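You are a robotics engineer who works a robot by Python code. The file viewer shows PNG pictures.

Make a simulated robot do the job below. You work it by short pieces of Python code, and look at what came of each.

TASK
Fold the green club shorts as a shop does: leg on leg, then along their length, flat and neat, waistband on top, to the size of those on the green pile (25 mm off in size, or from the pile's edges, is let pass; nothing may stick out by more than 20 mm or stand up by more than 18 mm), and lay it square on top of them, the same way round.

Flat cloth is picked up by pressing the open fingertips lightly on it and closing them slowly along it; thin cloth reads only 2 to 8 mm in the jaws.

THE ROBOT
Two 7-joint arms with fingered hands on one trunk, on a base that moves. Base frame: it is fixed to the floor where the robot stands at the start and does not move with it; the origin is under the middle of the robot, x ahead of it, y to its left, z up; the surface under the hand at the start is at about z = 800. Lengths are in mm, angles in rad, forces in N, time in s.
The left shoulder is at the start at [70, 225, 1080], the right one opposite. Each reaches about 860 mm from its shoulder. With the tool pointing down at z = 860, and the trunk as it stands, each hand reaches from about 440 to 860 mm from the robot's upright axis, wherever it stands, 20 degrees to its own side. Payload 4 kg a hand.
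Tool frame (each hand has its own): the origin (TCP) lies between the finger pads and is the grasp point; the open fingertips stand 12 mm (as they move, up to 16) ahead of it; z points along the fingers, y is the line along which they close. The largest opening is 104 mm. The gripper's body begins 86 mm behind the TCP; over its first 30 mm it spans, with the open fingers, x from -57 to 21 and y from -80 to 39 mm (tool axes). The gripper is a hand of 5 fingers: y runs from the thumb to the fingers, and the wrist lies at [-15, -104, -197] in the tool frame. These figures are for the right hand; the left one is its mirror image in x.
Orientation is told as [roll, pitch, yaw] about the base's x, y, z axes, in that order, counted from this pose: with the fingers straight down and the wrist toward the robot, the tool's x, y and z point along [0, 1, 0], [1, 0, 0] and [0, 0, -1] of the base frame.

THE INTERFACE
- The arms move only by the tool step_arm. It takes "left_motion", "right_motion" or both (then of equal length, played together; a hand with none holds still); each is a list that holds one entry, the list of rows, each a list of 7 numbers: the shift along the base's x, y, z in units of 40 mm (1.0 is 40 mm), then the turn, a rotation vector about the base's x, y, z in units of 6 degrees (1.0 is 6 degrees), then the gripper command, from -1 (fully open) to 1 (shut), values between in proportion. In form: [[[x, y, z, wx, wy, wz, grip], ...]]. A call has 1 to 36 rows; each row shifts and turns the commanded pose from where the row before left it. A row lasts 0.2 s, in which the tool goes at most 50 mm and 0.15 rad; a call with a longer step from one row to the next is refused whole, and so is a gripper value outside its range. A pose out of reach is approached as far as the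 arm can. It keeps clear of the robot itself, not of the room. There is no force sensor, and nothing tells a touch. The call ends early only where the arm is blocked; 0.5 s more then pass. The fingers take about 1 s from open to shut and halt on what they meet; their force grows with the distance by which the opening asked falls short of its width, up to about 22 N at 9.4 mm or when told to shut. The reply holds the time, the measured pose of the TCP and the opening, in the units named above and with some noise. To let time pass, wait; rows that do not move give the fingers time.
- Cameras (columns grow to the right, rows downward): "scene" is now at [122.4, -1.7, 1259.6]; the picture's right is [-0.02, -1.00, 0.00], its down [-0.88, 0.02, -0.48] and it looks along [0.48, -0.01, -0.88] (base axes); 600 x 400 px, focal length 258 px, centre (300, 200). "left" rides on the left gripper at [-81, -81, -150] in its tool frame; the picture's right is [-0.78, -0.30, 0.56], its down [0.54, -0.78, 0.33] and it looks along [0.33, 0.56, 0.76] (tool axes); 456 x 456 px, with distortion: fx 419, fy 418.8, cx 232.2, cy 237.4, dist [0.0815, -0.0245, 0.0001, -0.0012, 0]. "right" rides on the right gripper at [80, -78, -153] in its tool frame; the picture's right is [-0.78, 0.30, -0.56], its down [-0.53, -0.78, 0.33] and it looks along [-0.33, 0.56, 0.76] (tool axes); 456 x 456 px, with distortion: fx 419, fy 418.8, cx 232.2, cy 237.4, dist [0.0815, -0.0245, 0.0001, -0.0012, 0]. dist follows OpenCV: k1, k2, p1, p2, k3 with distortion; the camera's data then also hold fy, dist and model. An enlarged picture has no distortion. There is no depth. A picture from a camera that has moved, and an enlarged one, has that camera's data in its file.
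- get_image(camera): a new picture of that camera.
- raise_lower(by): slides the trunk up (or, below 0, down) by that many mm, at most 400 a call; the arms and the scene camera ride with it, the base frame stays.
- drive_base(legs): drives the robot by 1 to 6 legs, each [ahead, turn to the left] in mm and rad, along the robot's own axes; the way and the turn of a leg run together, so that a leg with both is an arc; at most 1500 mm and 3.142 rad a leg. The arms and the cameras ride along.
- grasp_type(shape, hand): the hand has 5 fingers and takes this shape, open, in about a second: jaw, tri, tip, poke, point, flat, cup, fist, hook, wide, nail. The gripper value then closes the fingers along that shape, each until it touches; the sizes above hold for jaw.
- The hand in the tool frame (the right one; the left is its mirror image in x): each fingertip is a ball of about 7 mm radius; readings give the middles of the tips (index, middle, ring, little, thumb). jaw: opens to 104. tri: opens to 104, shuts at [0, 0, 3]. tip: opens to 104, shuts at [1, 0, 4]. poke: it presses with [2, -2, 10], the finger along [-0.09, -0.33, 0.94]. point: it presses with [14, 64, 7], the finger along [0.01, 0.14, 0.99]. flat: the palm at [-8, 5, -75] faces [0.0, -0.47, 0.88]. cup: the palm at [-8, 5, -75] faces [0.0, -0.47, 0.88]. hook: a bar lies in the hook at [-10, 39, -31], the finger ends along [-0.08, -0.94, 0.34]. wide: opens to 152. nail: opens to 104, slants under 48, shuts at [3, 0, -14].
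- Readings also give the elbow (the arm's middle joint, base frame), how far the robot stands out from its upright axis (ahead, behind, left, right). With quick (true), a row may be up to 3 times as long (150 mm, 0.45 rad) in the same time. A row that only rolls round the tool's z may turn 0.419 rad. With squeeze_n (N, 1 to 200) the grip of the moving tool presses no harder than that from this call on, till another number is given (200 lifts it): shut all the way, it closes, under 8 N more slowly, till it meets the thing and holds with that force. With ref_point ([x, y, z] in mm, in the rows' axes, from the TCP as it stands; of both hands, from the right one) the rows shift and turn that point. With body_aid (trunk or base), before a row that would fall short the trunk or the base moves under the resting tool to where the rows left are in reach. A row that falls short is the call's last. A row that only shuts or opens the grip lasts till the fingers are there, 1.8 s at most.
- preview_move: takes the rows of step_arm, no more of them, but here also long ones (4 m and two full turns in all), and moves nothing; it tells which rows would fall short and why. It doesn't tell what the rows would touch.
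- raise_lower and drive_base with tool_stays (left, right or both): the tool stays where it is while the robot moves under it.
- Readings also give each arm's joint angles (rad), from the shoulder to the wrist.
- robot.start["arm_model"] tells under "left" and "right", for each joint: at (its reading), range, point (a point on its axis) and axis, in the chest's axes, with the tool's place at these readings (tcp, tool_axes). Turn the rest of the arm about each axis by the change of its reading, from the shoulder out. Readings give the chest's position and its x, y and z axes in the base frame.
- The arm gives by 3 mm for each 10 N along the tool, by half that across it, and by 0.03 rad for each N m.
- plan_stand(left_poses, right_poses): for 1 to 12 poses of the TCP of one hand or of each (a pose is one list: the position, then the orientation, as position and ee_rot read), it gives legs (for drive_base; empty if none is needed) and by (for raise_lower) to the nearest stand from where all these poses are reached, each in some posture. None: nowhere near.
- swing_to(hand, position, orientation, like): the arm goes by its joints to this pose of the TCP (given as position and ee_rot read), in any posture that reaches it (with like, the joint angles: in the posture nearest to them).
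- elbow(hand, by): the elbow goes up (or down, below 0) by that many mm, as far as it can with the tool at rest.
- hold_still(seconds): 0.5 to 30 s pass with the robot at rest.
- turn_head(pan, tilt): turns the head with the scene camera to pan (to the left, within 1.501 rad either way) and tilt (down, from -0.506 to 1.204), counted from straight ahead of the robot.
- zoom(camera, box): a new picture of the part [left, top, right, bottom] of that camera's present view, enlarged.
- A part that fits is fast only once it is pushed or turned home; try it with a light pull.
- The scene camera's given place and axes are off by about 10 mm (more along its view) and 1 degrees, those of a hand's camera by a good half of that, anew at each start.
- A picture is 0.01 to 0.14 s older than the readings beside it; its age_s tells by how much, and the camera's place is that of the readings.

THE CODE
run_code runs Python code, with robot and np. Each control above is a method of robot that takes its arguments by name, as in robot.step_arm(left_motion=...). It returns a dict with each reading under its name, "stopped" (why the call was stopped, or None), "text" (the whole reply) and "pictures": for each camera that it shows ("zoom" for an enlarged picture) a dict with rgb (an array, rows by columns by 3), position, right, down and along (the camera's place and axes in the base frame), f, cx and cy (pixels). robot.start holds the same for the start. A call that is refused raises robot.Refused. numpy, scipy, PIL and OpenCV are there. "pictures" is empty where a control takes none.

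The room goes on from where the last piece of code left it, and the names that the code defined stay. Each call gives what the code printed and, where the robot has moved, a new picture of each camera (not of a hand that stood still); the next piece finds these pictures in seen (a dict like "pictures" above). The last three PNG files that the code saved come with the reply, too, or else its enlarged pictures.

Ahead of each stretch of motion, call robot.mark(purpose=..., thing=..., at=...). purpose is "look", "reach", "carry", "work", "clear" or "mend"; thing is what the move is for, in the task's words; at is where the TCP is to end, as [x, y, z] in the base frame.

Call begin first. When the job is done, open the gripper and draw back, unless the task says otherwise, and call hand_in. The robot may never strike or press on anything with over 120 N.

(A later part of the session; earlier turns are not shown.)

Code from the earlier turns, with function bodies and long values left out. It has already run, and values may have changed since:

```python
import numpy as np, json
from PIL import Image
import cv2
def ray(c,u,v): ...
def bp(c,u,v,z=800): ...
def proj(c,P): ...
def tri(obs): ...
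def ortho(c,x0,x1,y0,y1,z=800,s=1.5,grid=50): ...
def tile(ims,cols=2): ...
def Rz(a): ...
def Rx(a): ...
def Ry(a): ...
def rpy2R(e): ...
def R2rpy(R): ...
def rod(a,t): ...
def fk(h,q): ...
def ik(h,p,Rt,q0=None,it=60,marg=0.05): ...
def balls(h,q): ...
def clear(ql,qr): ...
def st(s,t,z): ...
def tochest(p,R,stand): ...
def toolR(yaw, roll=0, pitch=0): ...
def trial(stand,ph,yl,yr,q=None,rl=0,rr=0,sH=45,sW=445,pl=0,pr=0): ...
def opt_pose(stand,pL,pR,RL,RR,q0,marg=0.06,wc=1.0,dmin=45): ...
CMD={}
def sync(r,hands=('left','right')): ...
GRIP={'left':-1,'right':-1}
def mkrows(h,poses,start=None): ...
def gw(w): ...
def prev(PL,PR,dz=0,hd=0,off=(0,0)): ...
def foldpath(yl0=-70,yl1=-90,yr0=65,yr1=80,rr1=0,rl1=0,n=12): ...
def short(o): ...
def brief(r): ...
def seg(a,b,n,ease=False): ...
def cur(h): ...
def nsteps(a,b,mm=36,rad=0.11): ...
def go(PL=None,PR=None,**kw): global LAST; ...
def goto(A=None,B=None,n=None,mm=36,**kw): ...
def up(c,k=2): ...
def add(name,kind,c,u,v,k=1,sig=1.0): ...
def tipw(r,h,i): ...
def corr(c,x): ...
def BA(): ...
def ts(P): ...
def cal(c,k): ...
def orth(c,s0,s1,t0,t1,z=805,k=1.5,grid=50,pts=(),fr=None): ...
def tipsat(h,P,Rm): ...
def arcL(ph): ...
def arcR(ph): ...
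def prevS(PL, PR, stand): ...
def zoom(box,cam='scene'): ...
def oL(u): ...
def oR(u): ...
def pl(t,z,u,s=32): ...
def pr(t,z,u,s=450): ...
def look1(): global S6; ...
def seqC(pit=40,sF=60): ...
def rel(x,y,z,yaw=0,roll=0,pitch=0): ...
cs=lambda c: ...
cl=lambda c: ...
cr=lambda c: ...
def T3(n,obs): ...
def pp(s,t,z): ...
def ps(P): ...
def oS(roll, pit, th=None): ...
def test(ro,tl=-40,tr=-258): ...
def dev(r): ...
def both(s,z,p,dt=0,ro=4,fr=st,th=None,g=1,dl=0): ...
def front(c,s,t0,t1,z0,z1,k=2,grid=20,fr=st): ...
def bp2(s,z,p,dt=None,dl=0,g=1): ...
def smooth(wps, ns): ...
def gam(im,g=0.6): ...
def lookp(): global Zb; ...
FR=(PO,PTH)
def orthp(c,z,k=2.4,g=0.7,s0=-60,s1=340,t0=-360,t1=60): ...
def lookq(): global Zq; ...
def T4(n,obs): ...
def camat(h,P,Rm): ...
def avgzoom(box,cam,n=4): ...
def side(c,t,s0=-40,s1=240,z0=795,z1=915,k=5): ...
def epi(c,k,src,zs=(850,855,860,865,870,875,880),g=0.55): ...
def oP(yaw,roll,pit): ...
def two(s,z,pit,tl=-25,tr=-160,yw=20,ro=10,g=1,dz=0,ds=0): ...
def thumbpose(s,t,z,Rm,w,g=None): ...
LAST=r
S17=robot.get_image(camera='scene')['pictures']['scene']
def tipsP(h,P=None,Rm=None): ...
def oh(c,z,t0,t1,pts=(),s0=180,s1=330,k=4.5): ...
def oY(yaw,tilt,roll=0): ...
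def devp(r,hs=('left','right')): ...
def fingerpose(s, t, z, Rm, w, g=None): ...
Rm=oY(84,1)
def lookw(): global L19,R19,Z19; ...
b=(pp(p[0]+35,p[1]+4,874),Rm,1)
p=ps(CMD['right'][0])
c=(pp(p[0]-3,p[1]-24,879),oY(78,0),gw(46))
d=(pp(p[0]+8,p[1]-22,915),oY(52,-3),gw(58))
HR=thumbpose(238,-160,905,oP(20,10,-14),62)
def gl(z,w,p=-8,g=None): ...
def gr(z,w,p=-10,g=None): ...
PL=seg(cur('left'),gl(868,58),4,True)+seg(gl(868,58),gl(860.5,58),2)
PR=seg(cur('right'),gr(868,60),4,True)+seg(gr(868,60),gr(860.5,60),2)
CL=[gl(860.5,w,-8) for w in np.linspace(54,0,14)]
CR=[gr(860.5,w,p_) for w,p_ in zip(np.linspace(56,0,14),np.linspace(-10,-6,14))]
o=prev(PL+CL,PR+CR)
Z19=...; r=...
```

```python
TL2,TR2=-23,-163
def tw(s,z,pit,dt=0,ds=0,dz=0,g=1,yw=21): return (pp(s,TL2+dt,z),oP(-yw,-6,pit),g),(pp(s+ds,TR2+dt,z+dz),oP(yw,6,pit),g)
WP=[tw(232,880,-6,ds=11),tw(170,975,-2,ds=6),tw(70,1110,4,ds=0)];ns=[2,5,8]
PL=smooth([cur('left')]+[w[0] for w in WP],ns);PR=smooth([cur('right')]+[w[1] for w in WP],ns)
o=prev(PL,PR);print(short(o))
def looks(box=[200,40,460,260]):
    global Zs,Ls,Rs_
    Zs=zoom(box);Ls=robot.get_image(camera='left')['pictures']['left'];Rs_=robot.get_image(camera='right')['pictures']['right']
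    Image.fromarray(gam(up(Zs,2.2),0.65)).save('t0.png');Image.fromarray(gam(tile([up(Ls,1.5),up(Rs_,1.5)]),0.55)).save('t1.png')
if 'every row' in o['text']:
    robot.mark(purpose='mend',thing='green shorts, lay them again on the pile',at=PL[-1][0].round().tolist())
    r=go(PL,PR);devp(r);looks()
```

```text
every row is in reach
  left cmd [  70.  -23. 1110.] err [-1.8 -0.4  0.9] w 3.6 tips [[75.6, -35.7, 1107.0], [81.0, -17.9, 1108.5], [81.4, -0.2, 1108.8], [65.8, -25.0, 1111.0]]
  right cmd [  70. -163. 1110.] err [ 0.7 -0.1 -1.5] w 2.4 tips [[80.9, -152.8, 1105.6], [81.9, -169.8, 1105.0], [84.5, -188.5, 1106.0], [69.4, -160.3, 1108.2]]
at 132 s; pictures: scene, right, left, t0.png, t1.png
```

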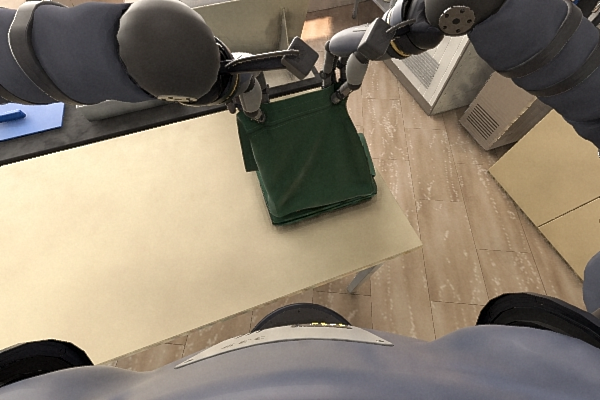

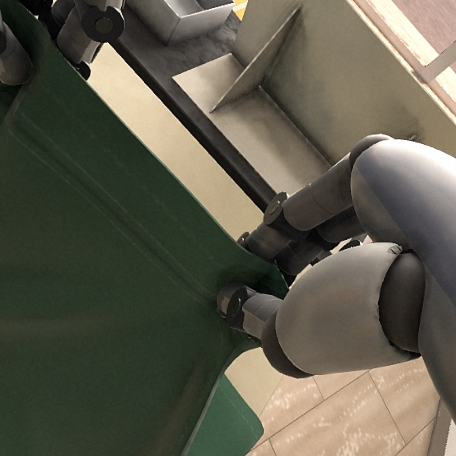

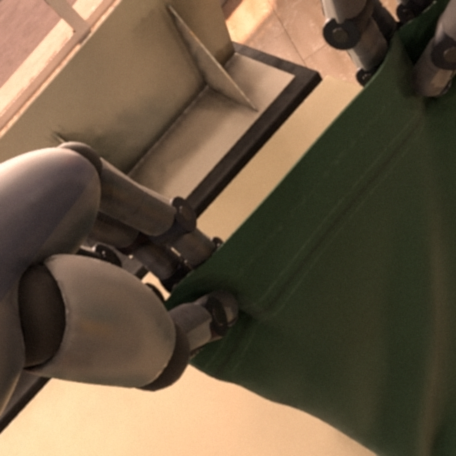

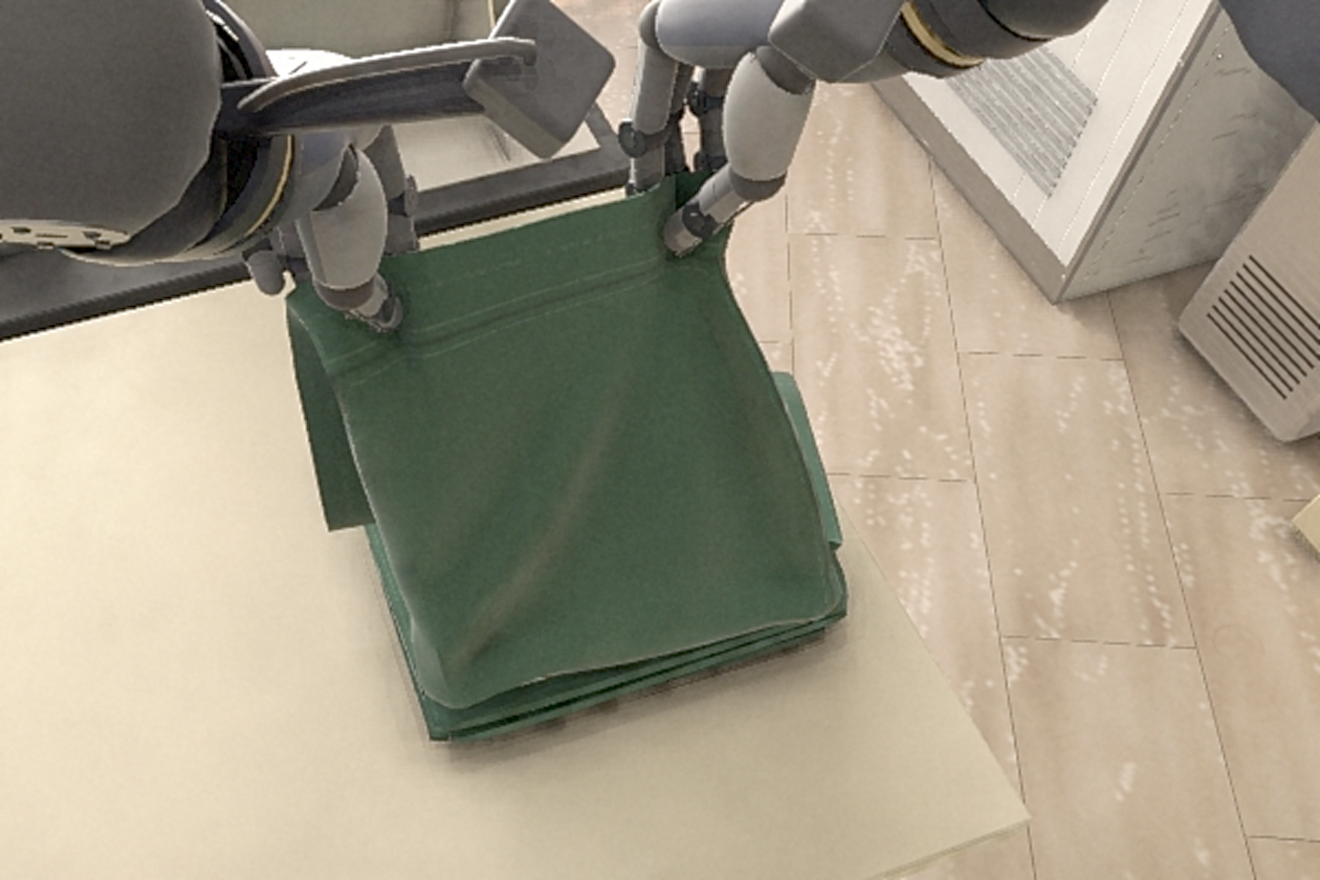

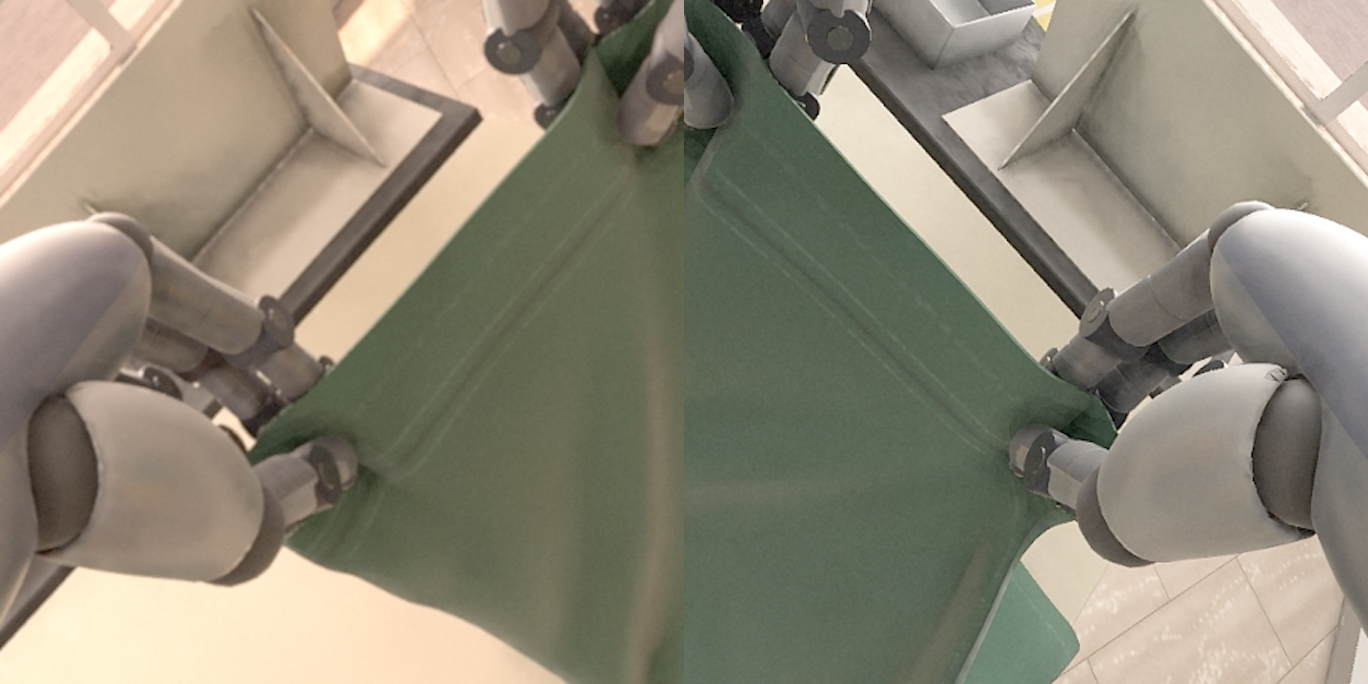

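```python
for z in(900,930,960,990): print(z,ps(bp(cs(Zs),330/2.2,528/2.2,z)).round(),ps(bp(cs(Zs),372/2.2,524/2.2,z)).round())
a=avgzoom([215,90,320,200],'scene')
Image.fromarray(gam(up(a,2.2),0.5)).save('t0.png')
Image.fromarray(gam(tile([up(avgzoom([130,200,380,456],'left'),1.5),up(avgzoom([130,200,380,456],'right'),1.5)]),0.5)).save('t1.png')
print(ps(cs(Zs)['position']))
```

```text
900 [126.  26. 900.] [120.   1. 900.]
930 [103.  26. 930.] [ 98.   2. 930.]
960 [ 81.  25. 960.] [ 75.   3. 960.]
990 [ 58.  25. 990.] [ 53.   4. 990.]
[-265.61796687   17.14293145 1419.33190064]
at 133 s; pictures: t0.png, t1.png
```

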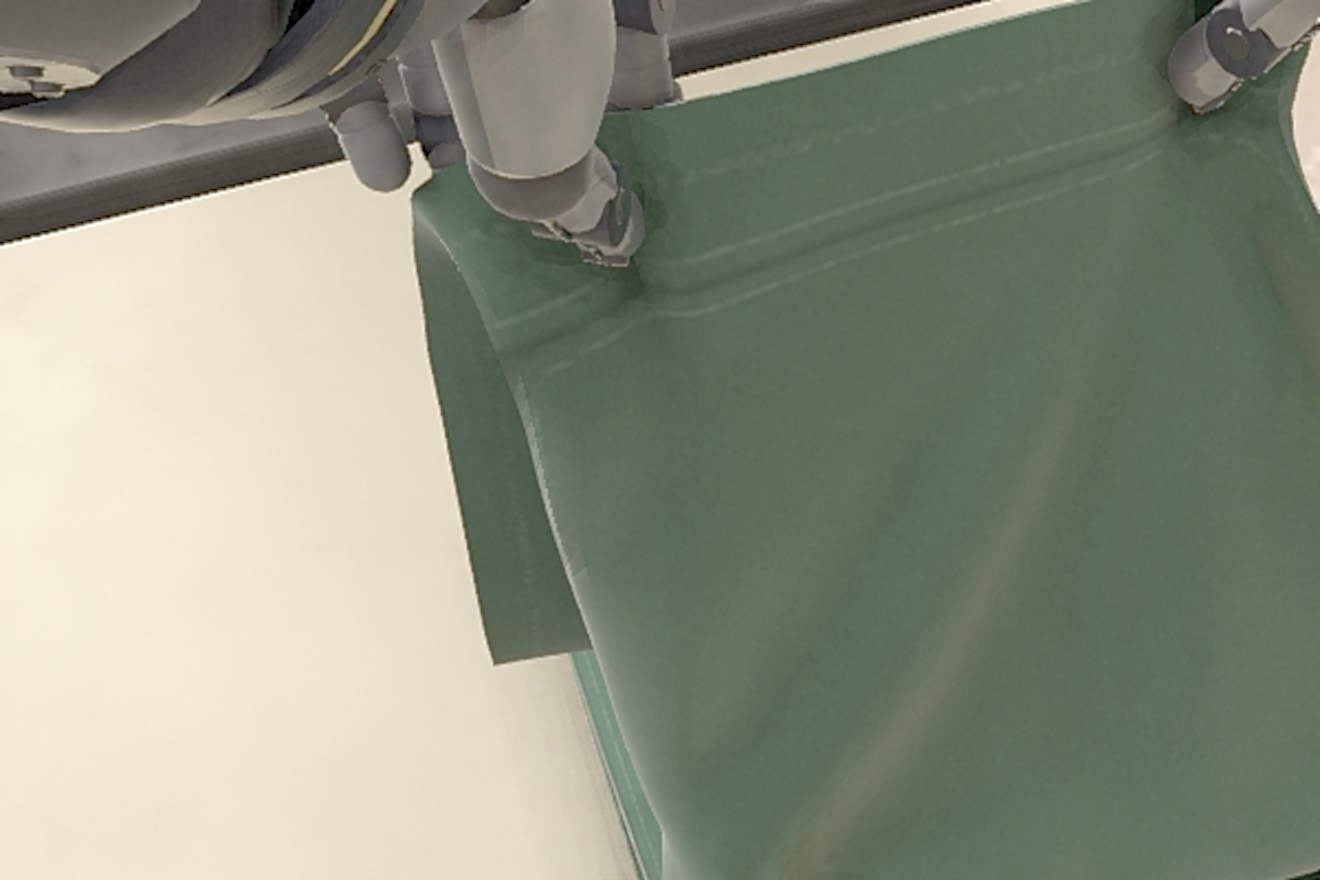

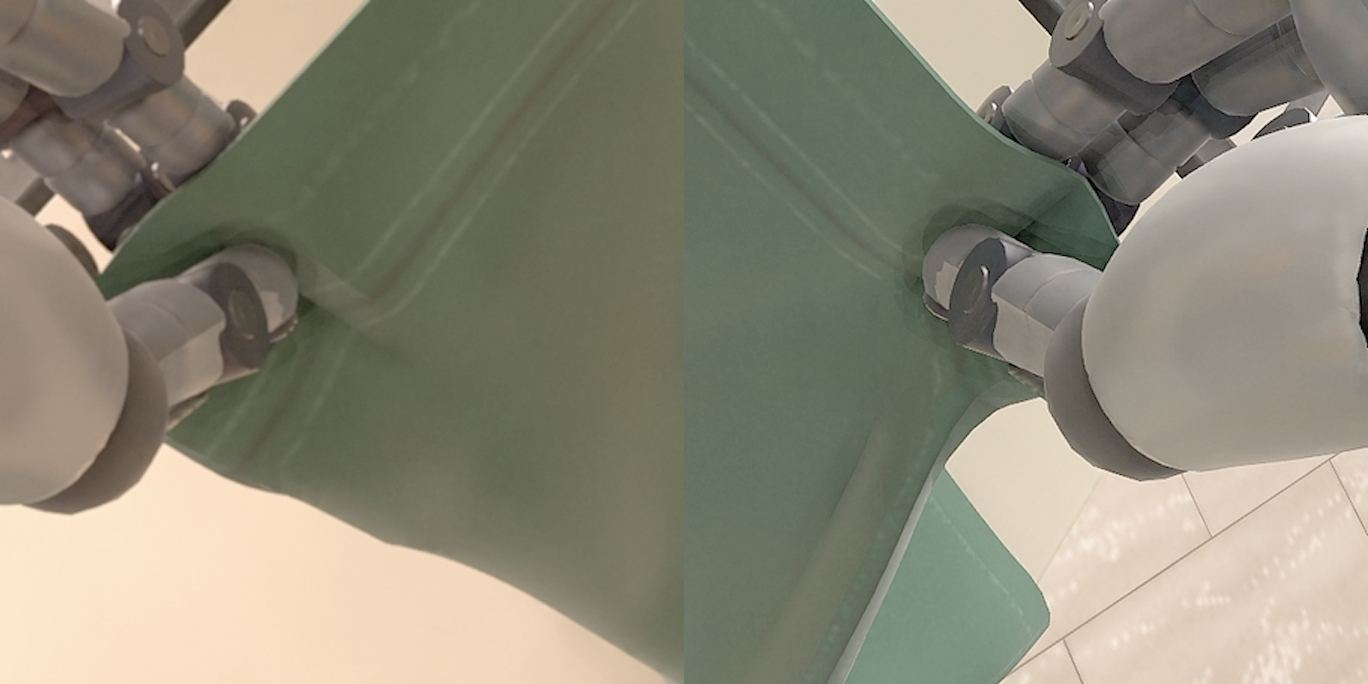

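```python
print([ps(bp(cs(S17),u,v,801)).round() for u,v in[(92,363),(250,307),(421,247),(328,87),(200,113)]])
x,y,h=LAST['robot x, y, heading']
OPEN=[tw(-20,1085,4),tw(-110,1020,6),tw(-170,940,8),tw(-205,865,10)]
for back,dz in[(100,0),(140,0),(140,-60),(180,-60)]:
    print(back,dz,short(prevS([w[0] for w in OPEN],[w[1] for w in OPEN],(x-back*np.cos(h),y-back*np.sin(h),h,1244+dz))))
```

```text
[array([-156.,  441.,  801.]), array([-159.,  108.,  801.]), array([-163., -325.,  801.]), array([ 468., -333.,  801.]), array([494., 123., 801.])]
100 0 left hand would fall short: row 4 (row 4: the arm would meet the robot's body; short by 74.0 mm and 0.035 rad; the last pose is in reach with the trunk moved by 50.0 mm; 
right hand would fall short: row 3 (row 3: joint 4 at its end (1 is at the shoulder); short by 34.0 mm and 0.017 rad; another posture of the arm reaches the last pose; wi
140 0 every row is in reach
140 -60 every row is in reach
180 -60 every row is in reach
at 133 s; pictures: scene
```

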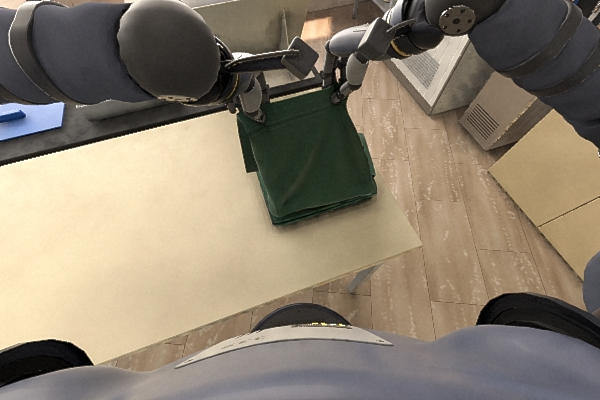

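```python
robot.mark(purpose='mend',thing='green shorts, open the upper half',at=OPEN[-1][0][0].round().tolist())
r=robot.drive_base(legs=[[-150,0]],tool_stays='both');LAST=r;devp(r);sync(r);print(r['stopped'],ps([*r['robot x, y, heading'][:2],0]))
WP=[tw(-20,1085,4),tw(-110,1020,6),tw(-175,935,8)];ns=[4,5,5]
PL=smooth([cur('left')]+[w[0] for w in WP],ns);PR=smooth([cur('right')]+[w[1] for w in WP],ns)
o=prev(PL,PR);print(short(o))
if 'every row' in o['text']:
    r=go(PL,PR);devp(r);looks([190,60,430,240])
```

```text
left cmd [  70.  -23. 1110.] err [-2.6 -0.3  0.1] w 3.6 tips [[74.9, -35.7, 1106.2], [80.2, -17.9, 1107.6], [80.7, -0.1, 1108.0], [65.1, -25.0, 1110.2]]
  right cmd [  70. -163. 1110.] err [ 0.3  0.3 -0.9] w 2.4 tips [[80.5, -152.4, 1106.2], [81.5, -169.4, 1105.6], [84.2, -188.1, 1106.7], [69.1, -159.9, 1108.8]]
None [-522.21743425   92.40127637    0.        ]
every row is in reach
  left cmd [-175.  -23.  935.] err [ 0.  -0.5 -0.5] w 3.6 tips [[-167.3, -35.9, 931.2], [-162.1, -18.1, 932.9], [-161.7, -0.3, 933.1], [-177.4, -25.2, 934.5]]
  right cmd [-175. -163.  935.] err [-0.5  0.4 -0.1] w 2.4 tips [[-165.1, -152.2, 932.9], [-164.1, -169.3, 932.2], [-161.6, -188.0, 933.4], [-176.8, -159.7, 934.5]]
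at 140 s; pictures: scene, right, left, t0.png, t1.png
```

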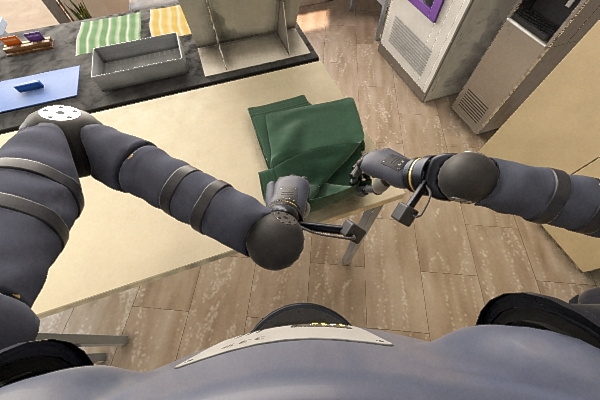

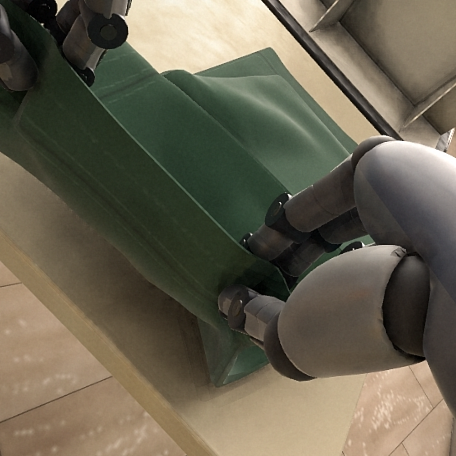

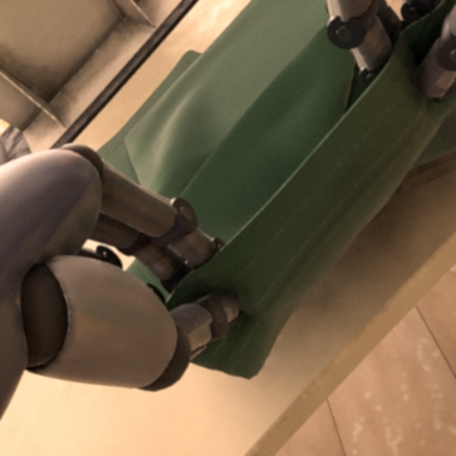

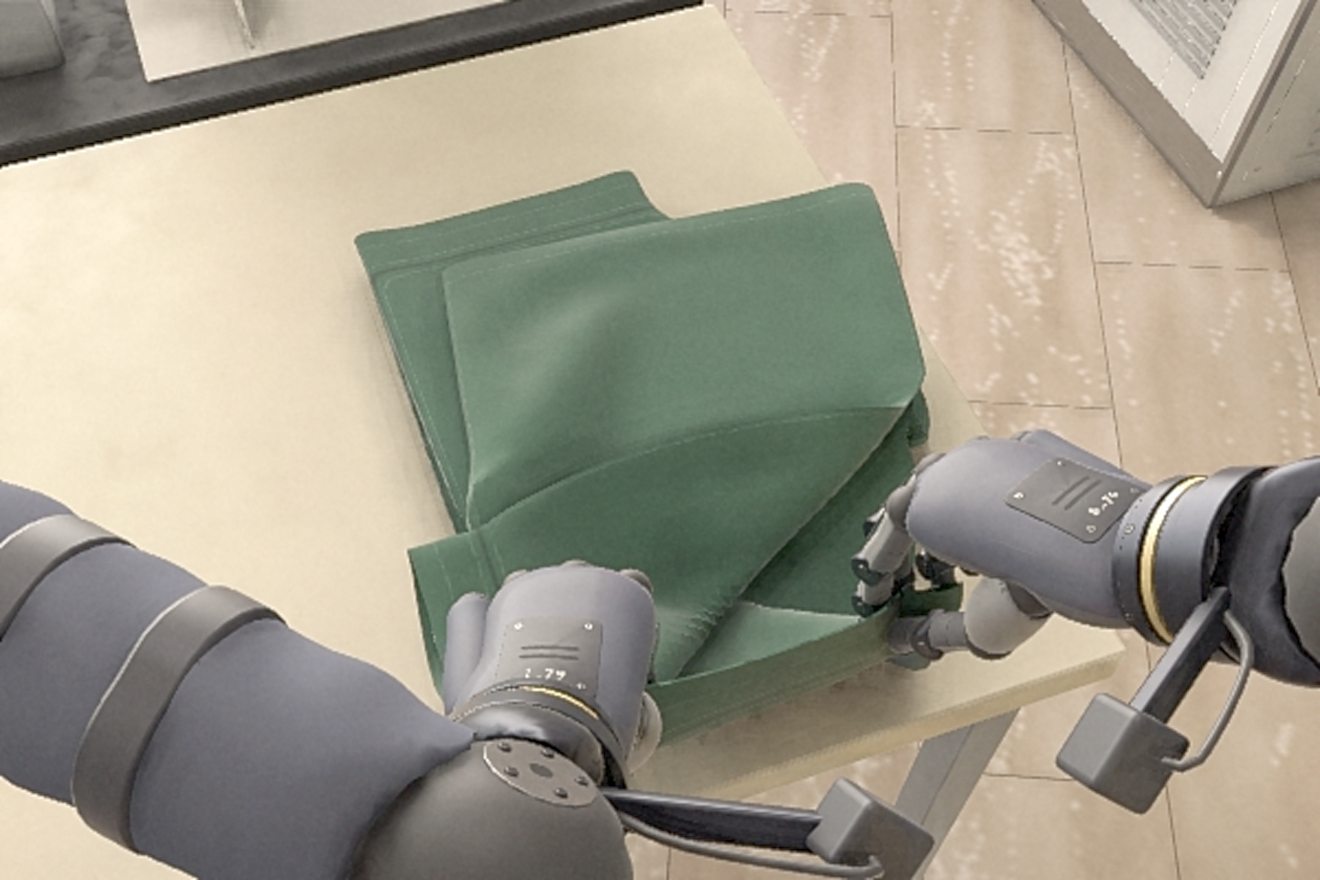

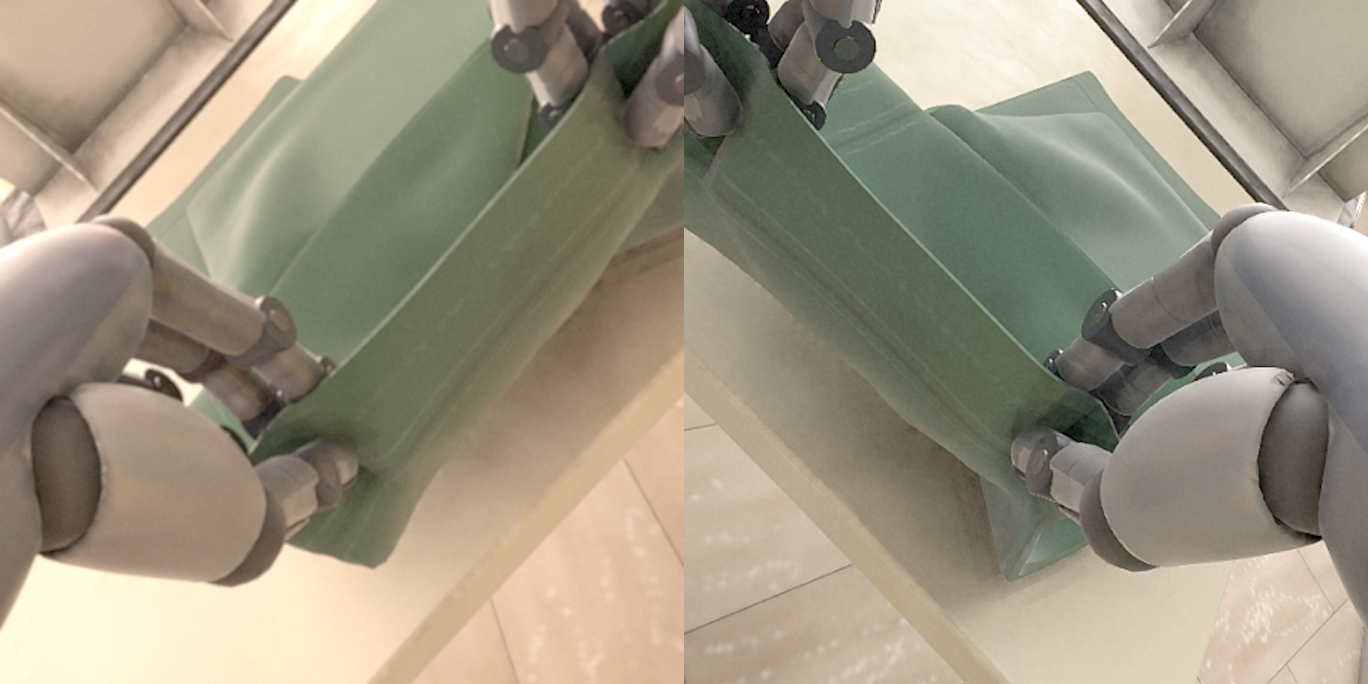

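```python
S20=seen['scene'];Z20=avgzoom([235,80,385,215],'scene')
def orthq(c,z,k=2.2,g=0.65,s0=-200,s1=320,t0=-360,t1=80,pts=()):
    im=gam(orth(c,s0,s1,t0,t1,z=z,k=k,grid=0,fr=FR,pts=pts),g)
    for x in range(int(np.ceil(s0/20)*20),int(s1),20):
        r_=int((s1-x)*k);im[r_:r_+1]=im[r_:r_+1]*0.85+np.array([255,0,0])*0.15;cv2.putText(im,str(x),(2,r_-2),0,0.4,(0,0,255),1)
    for y in range(int(np.ceil(t0/20)*20),int(t1),20):
        r_=int((t1-y)*k);im[:,r_:r_+1]=im[:,r_:r_+1]*0.85+np.array([255,0,0])*0.15;cv2.putText(im,str(y),(r_+2,12),0,0.35,(0,0,255),1)
    return im
Image.fromarray(orthq(cs(Z20),856)).save('t0.png')
Image.fromarray(gam(up(avgzoom([245,95,320,185],'scene'),2.2),0.55)).save('t1.png')
```

```text
at 140 s; pictures: t0.png, t1.png
```

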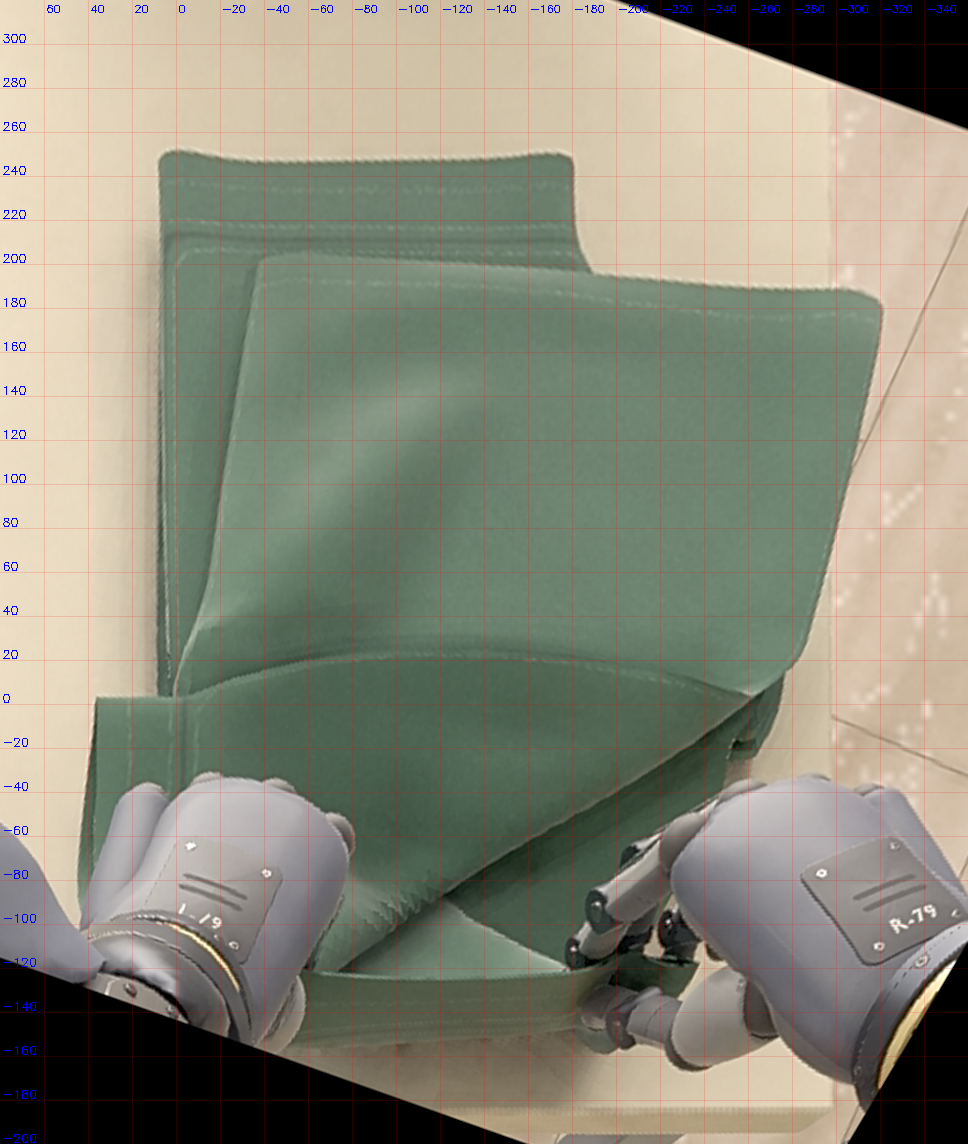

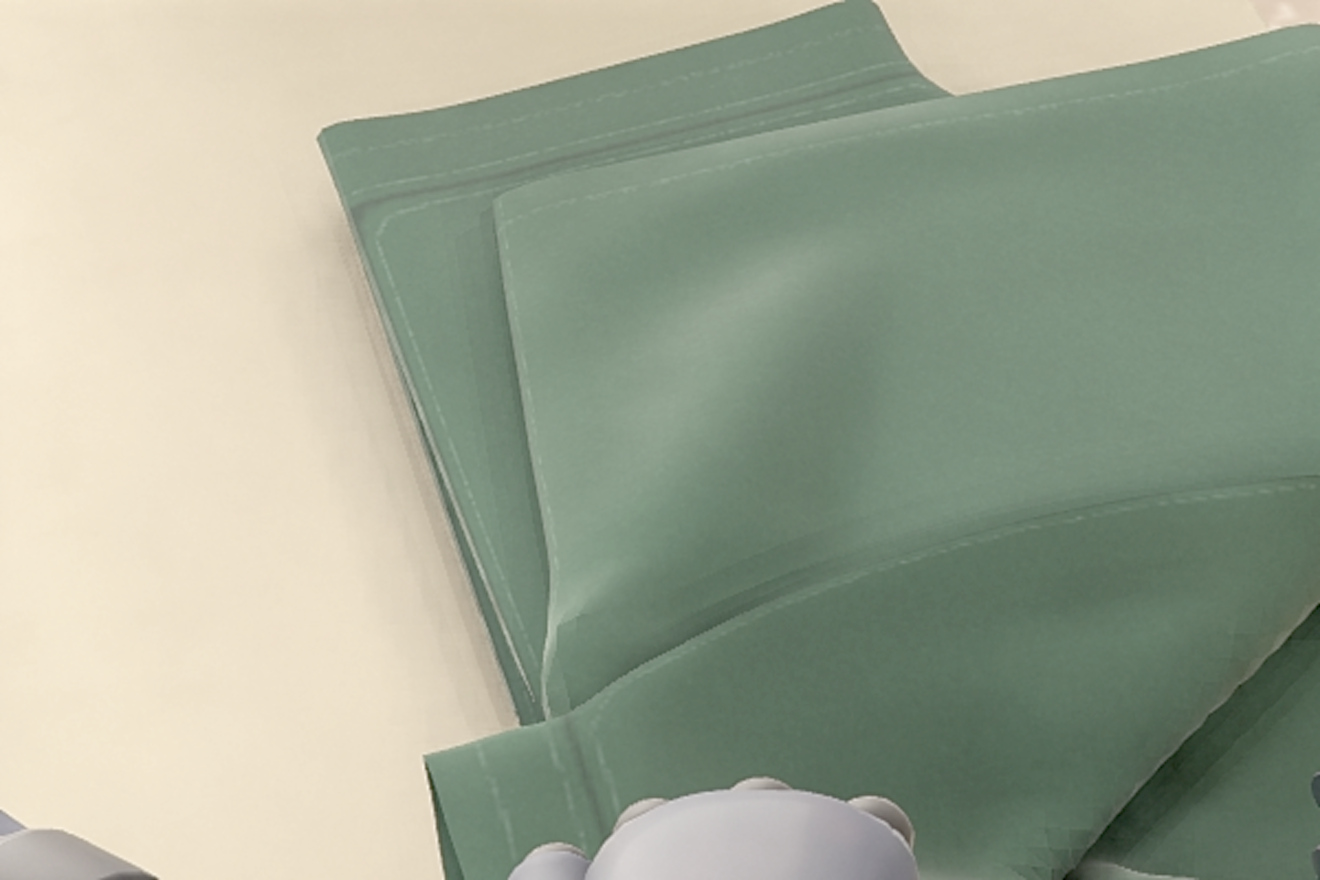

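```python
A,B=tw(-212,845,10)
B2=(B[0]+pp(-4,-6,0)-pp(0,0,0)+[0,0,4],B[1],gw(50));B3=(pp(-205,-195,920),oP(21,6,5),gw(50));B4=(pp(-60,-200,960),oP(15,4,5),gw(44))
PL=seg(cur('left'),A,5,True);PR=seg(cur('right'),B,5,True)
PR2=seg(B,B2,4)+smooth([B2,B3,B4],[4,6]);PL2=[A]*len(PR2)
o=prev(PL+PL2,PR+PR2);print(short(o))
if 'every row' in o['text']:
    r=go(PL+PL2,PR+PR2);devp(r);looks([190,60,430,240])
```

```text
every row is in reach
  left cmd [-212.  -23.  845.] err [ 0.5  0.1 -0.5] w 3.6 tips [[-205.0, -34.5, 842.9], [-198.5, -17.5, 843.3], [-198.1, 0.3, 843.6], [-212.5, -25.3, 845.0]]
  right cmd [ -60. -200.  960.] err [ 0.7  0.3 -0.3] w 44.1 tips [[-32.6, -185.6, 958.7], [-27.7, -202.2, 957.1], [-22.6, -218.4, 961.3], [-88.7, -206.8, 954.2]]
at 145 s; pictures: scene, right, left, t0.png, t1.png
```

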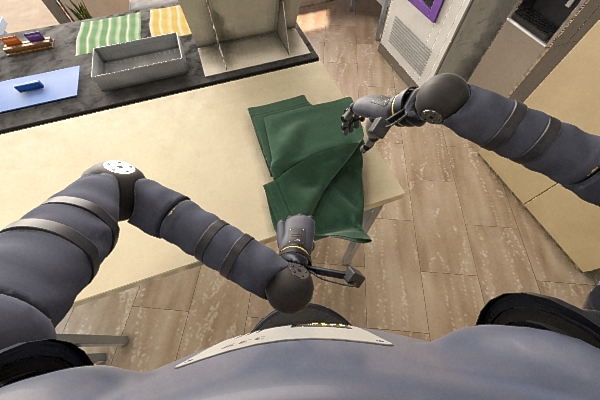

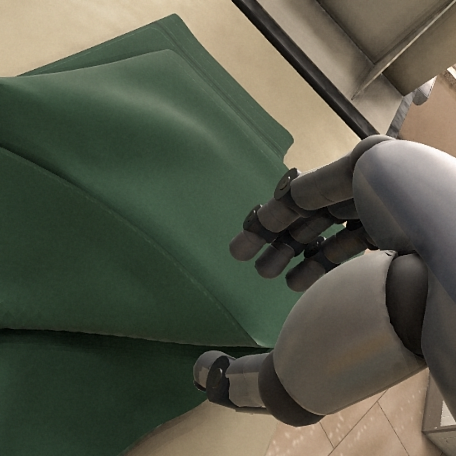

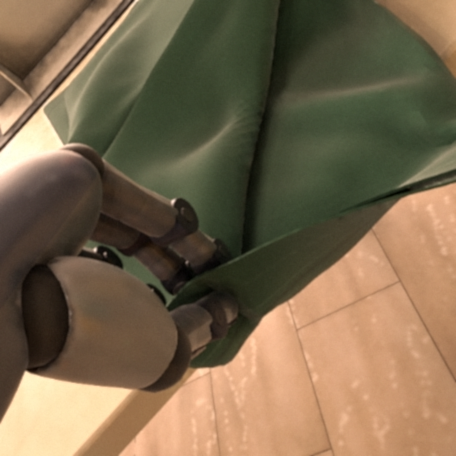

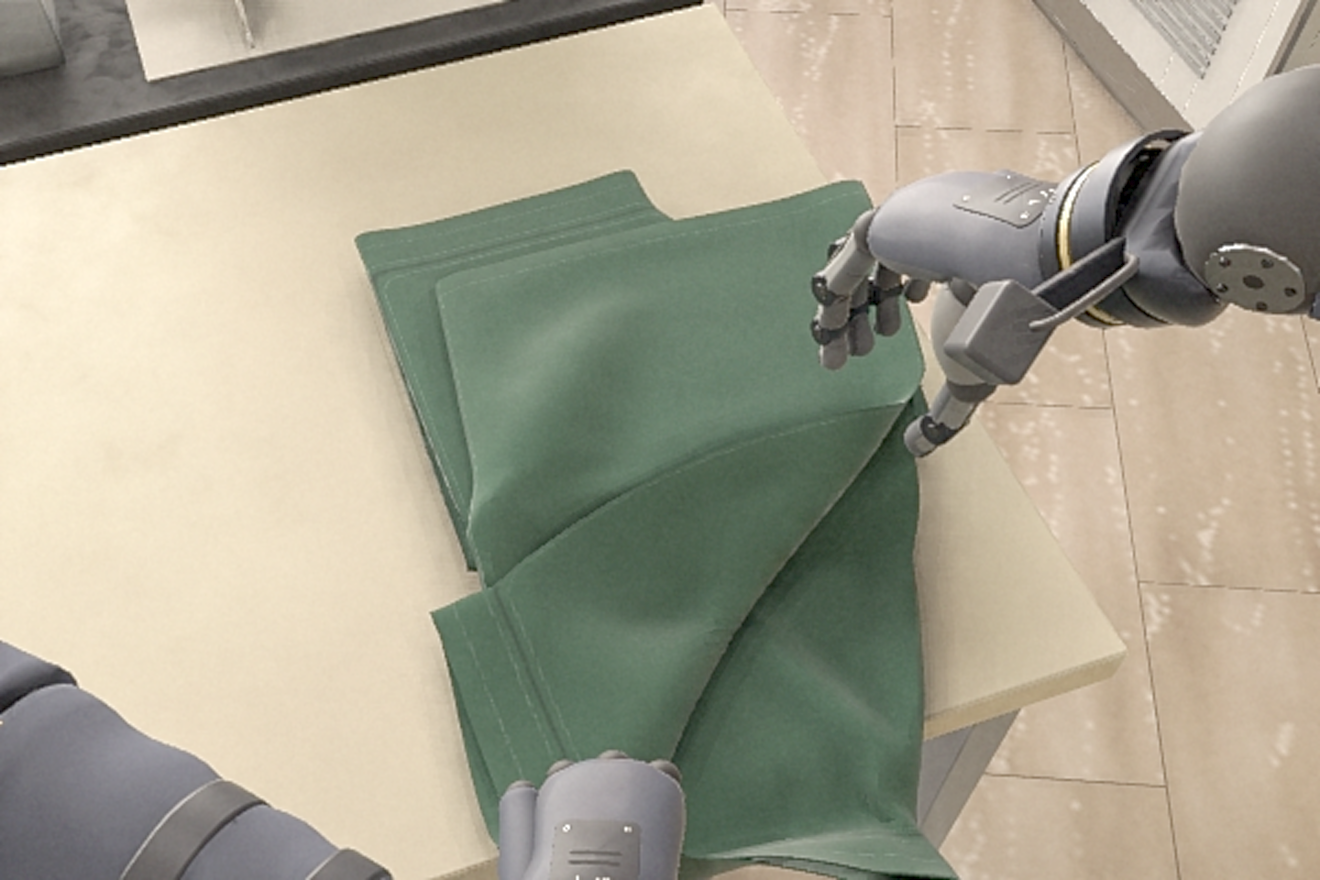

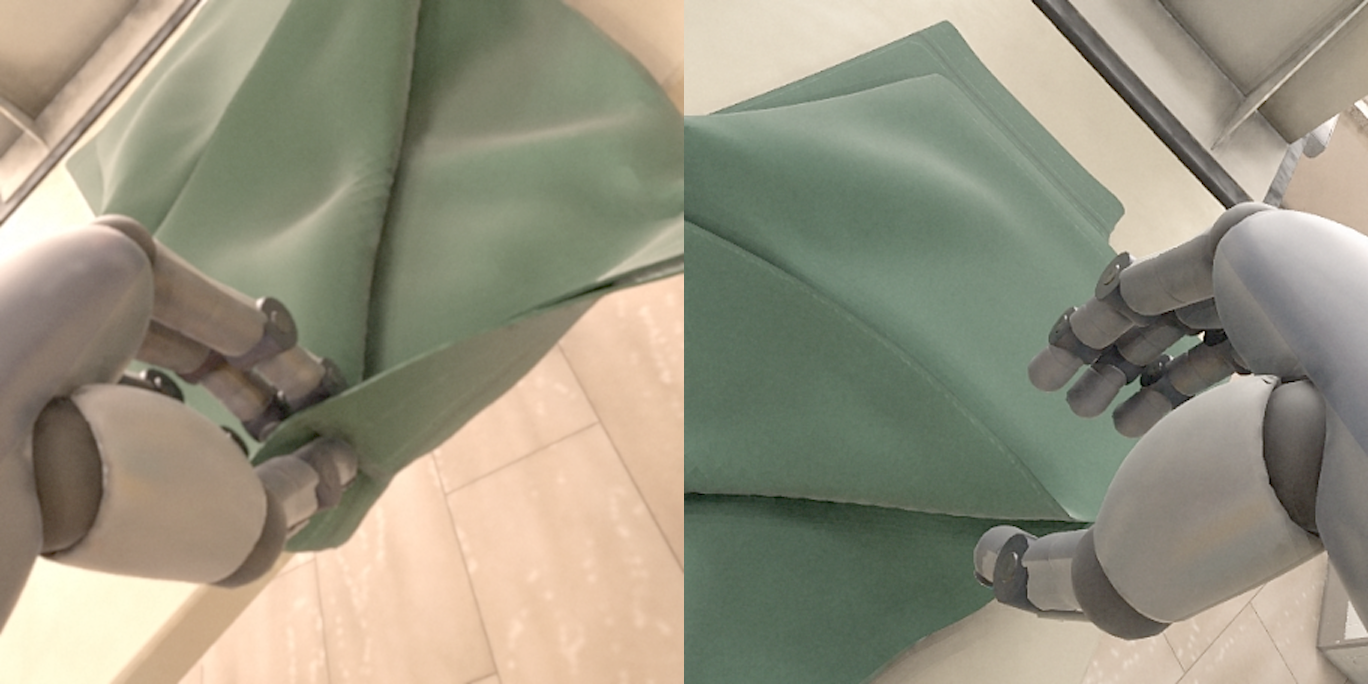

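```python
looks([170,40,470,290])
Sc=robot.get_image(camera='scene')['pictures']['scene']
Image.fromarray(orthq(cs(Zs),810,k=2.0,s0=-260,s1=320,t0=-380,t1=120)).save('t2.png')
brief(LAST)
print(ps(Sc['position']))
```

```text
t 144.8 stop None base [-255.7, -161.9, -0.584] chest [-256.5, -162.4, 1244.8]
  left [-1.4, -374.3, 844.5] [-0.037, -0.201, -0.712] w 3.6 tips [[-8.3, 9.7, 3.9], [9.9, 9.7, 2.8], [26.5, 3.8, 0.7], [43.6, 6.5, -11.7], [-2.6, 0.0, -0.4]] q [1.059, 0.169, -2.07, 2.149, 0.052, -1.784, 2.023] el [182.0, -136.0, 1076.0]
  right [83.1, -591.8, 959.7] [0.051, -0.1, -0.079] w 44.1 tips [[6.5, 29.1, 4.3], [-10.8, 29.4, 5.0], [-27.6, 30.6, 0.1], [-43.0, 31.9, -11.7], [0.6, -30.7, 2.5]] q [0.848, 0.984, -1.023, 2.044, 0.897, -0.976, 0.522] el [-339.0, -695.0, 1123.0]
[-406.99464074   54.9131735  1424.8       ]
at 145 s; pictures: t0.png, t1.png, t2.png
```

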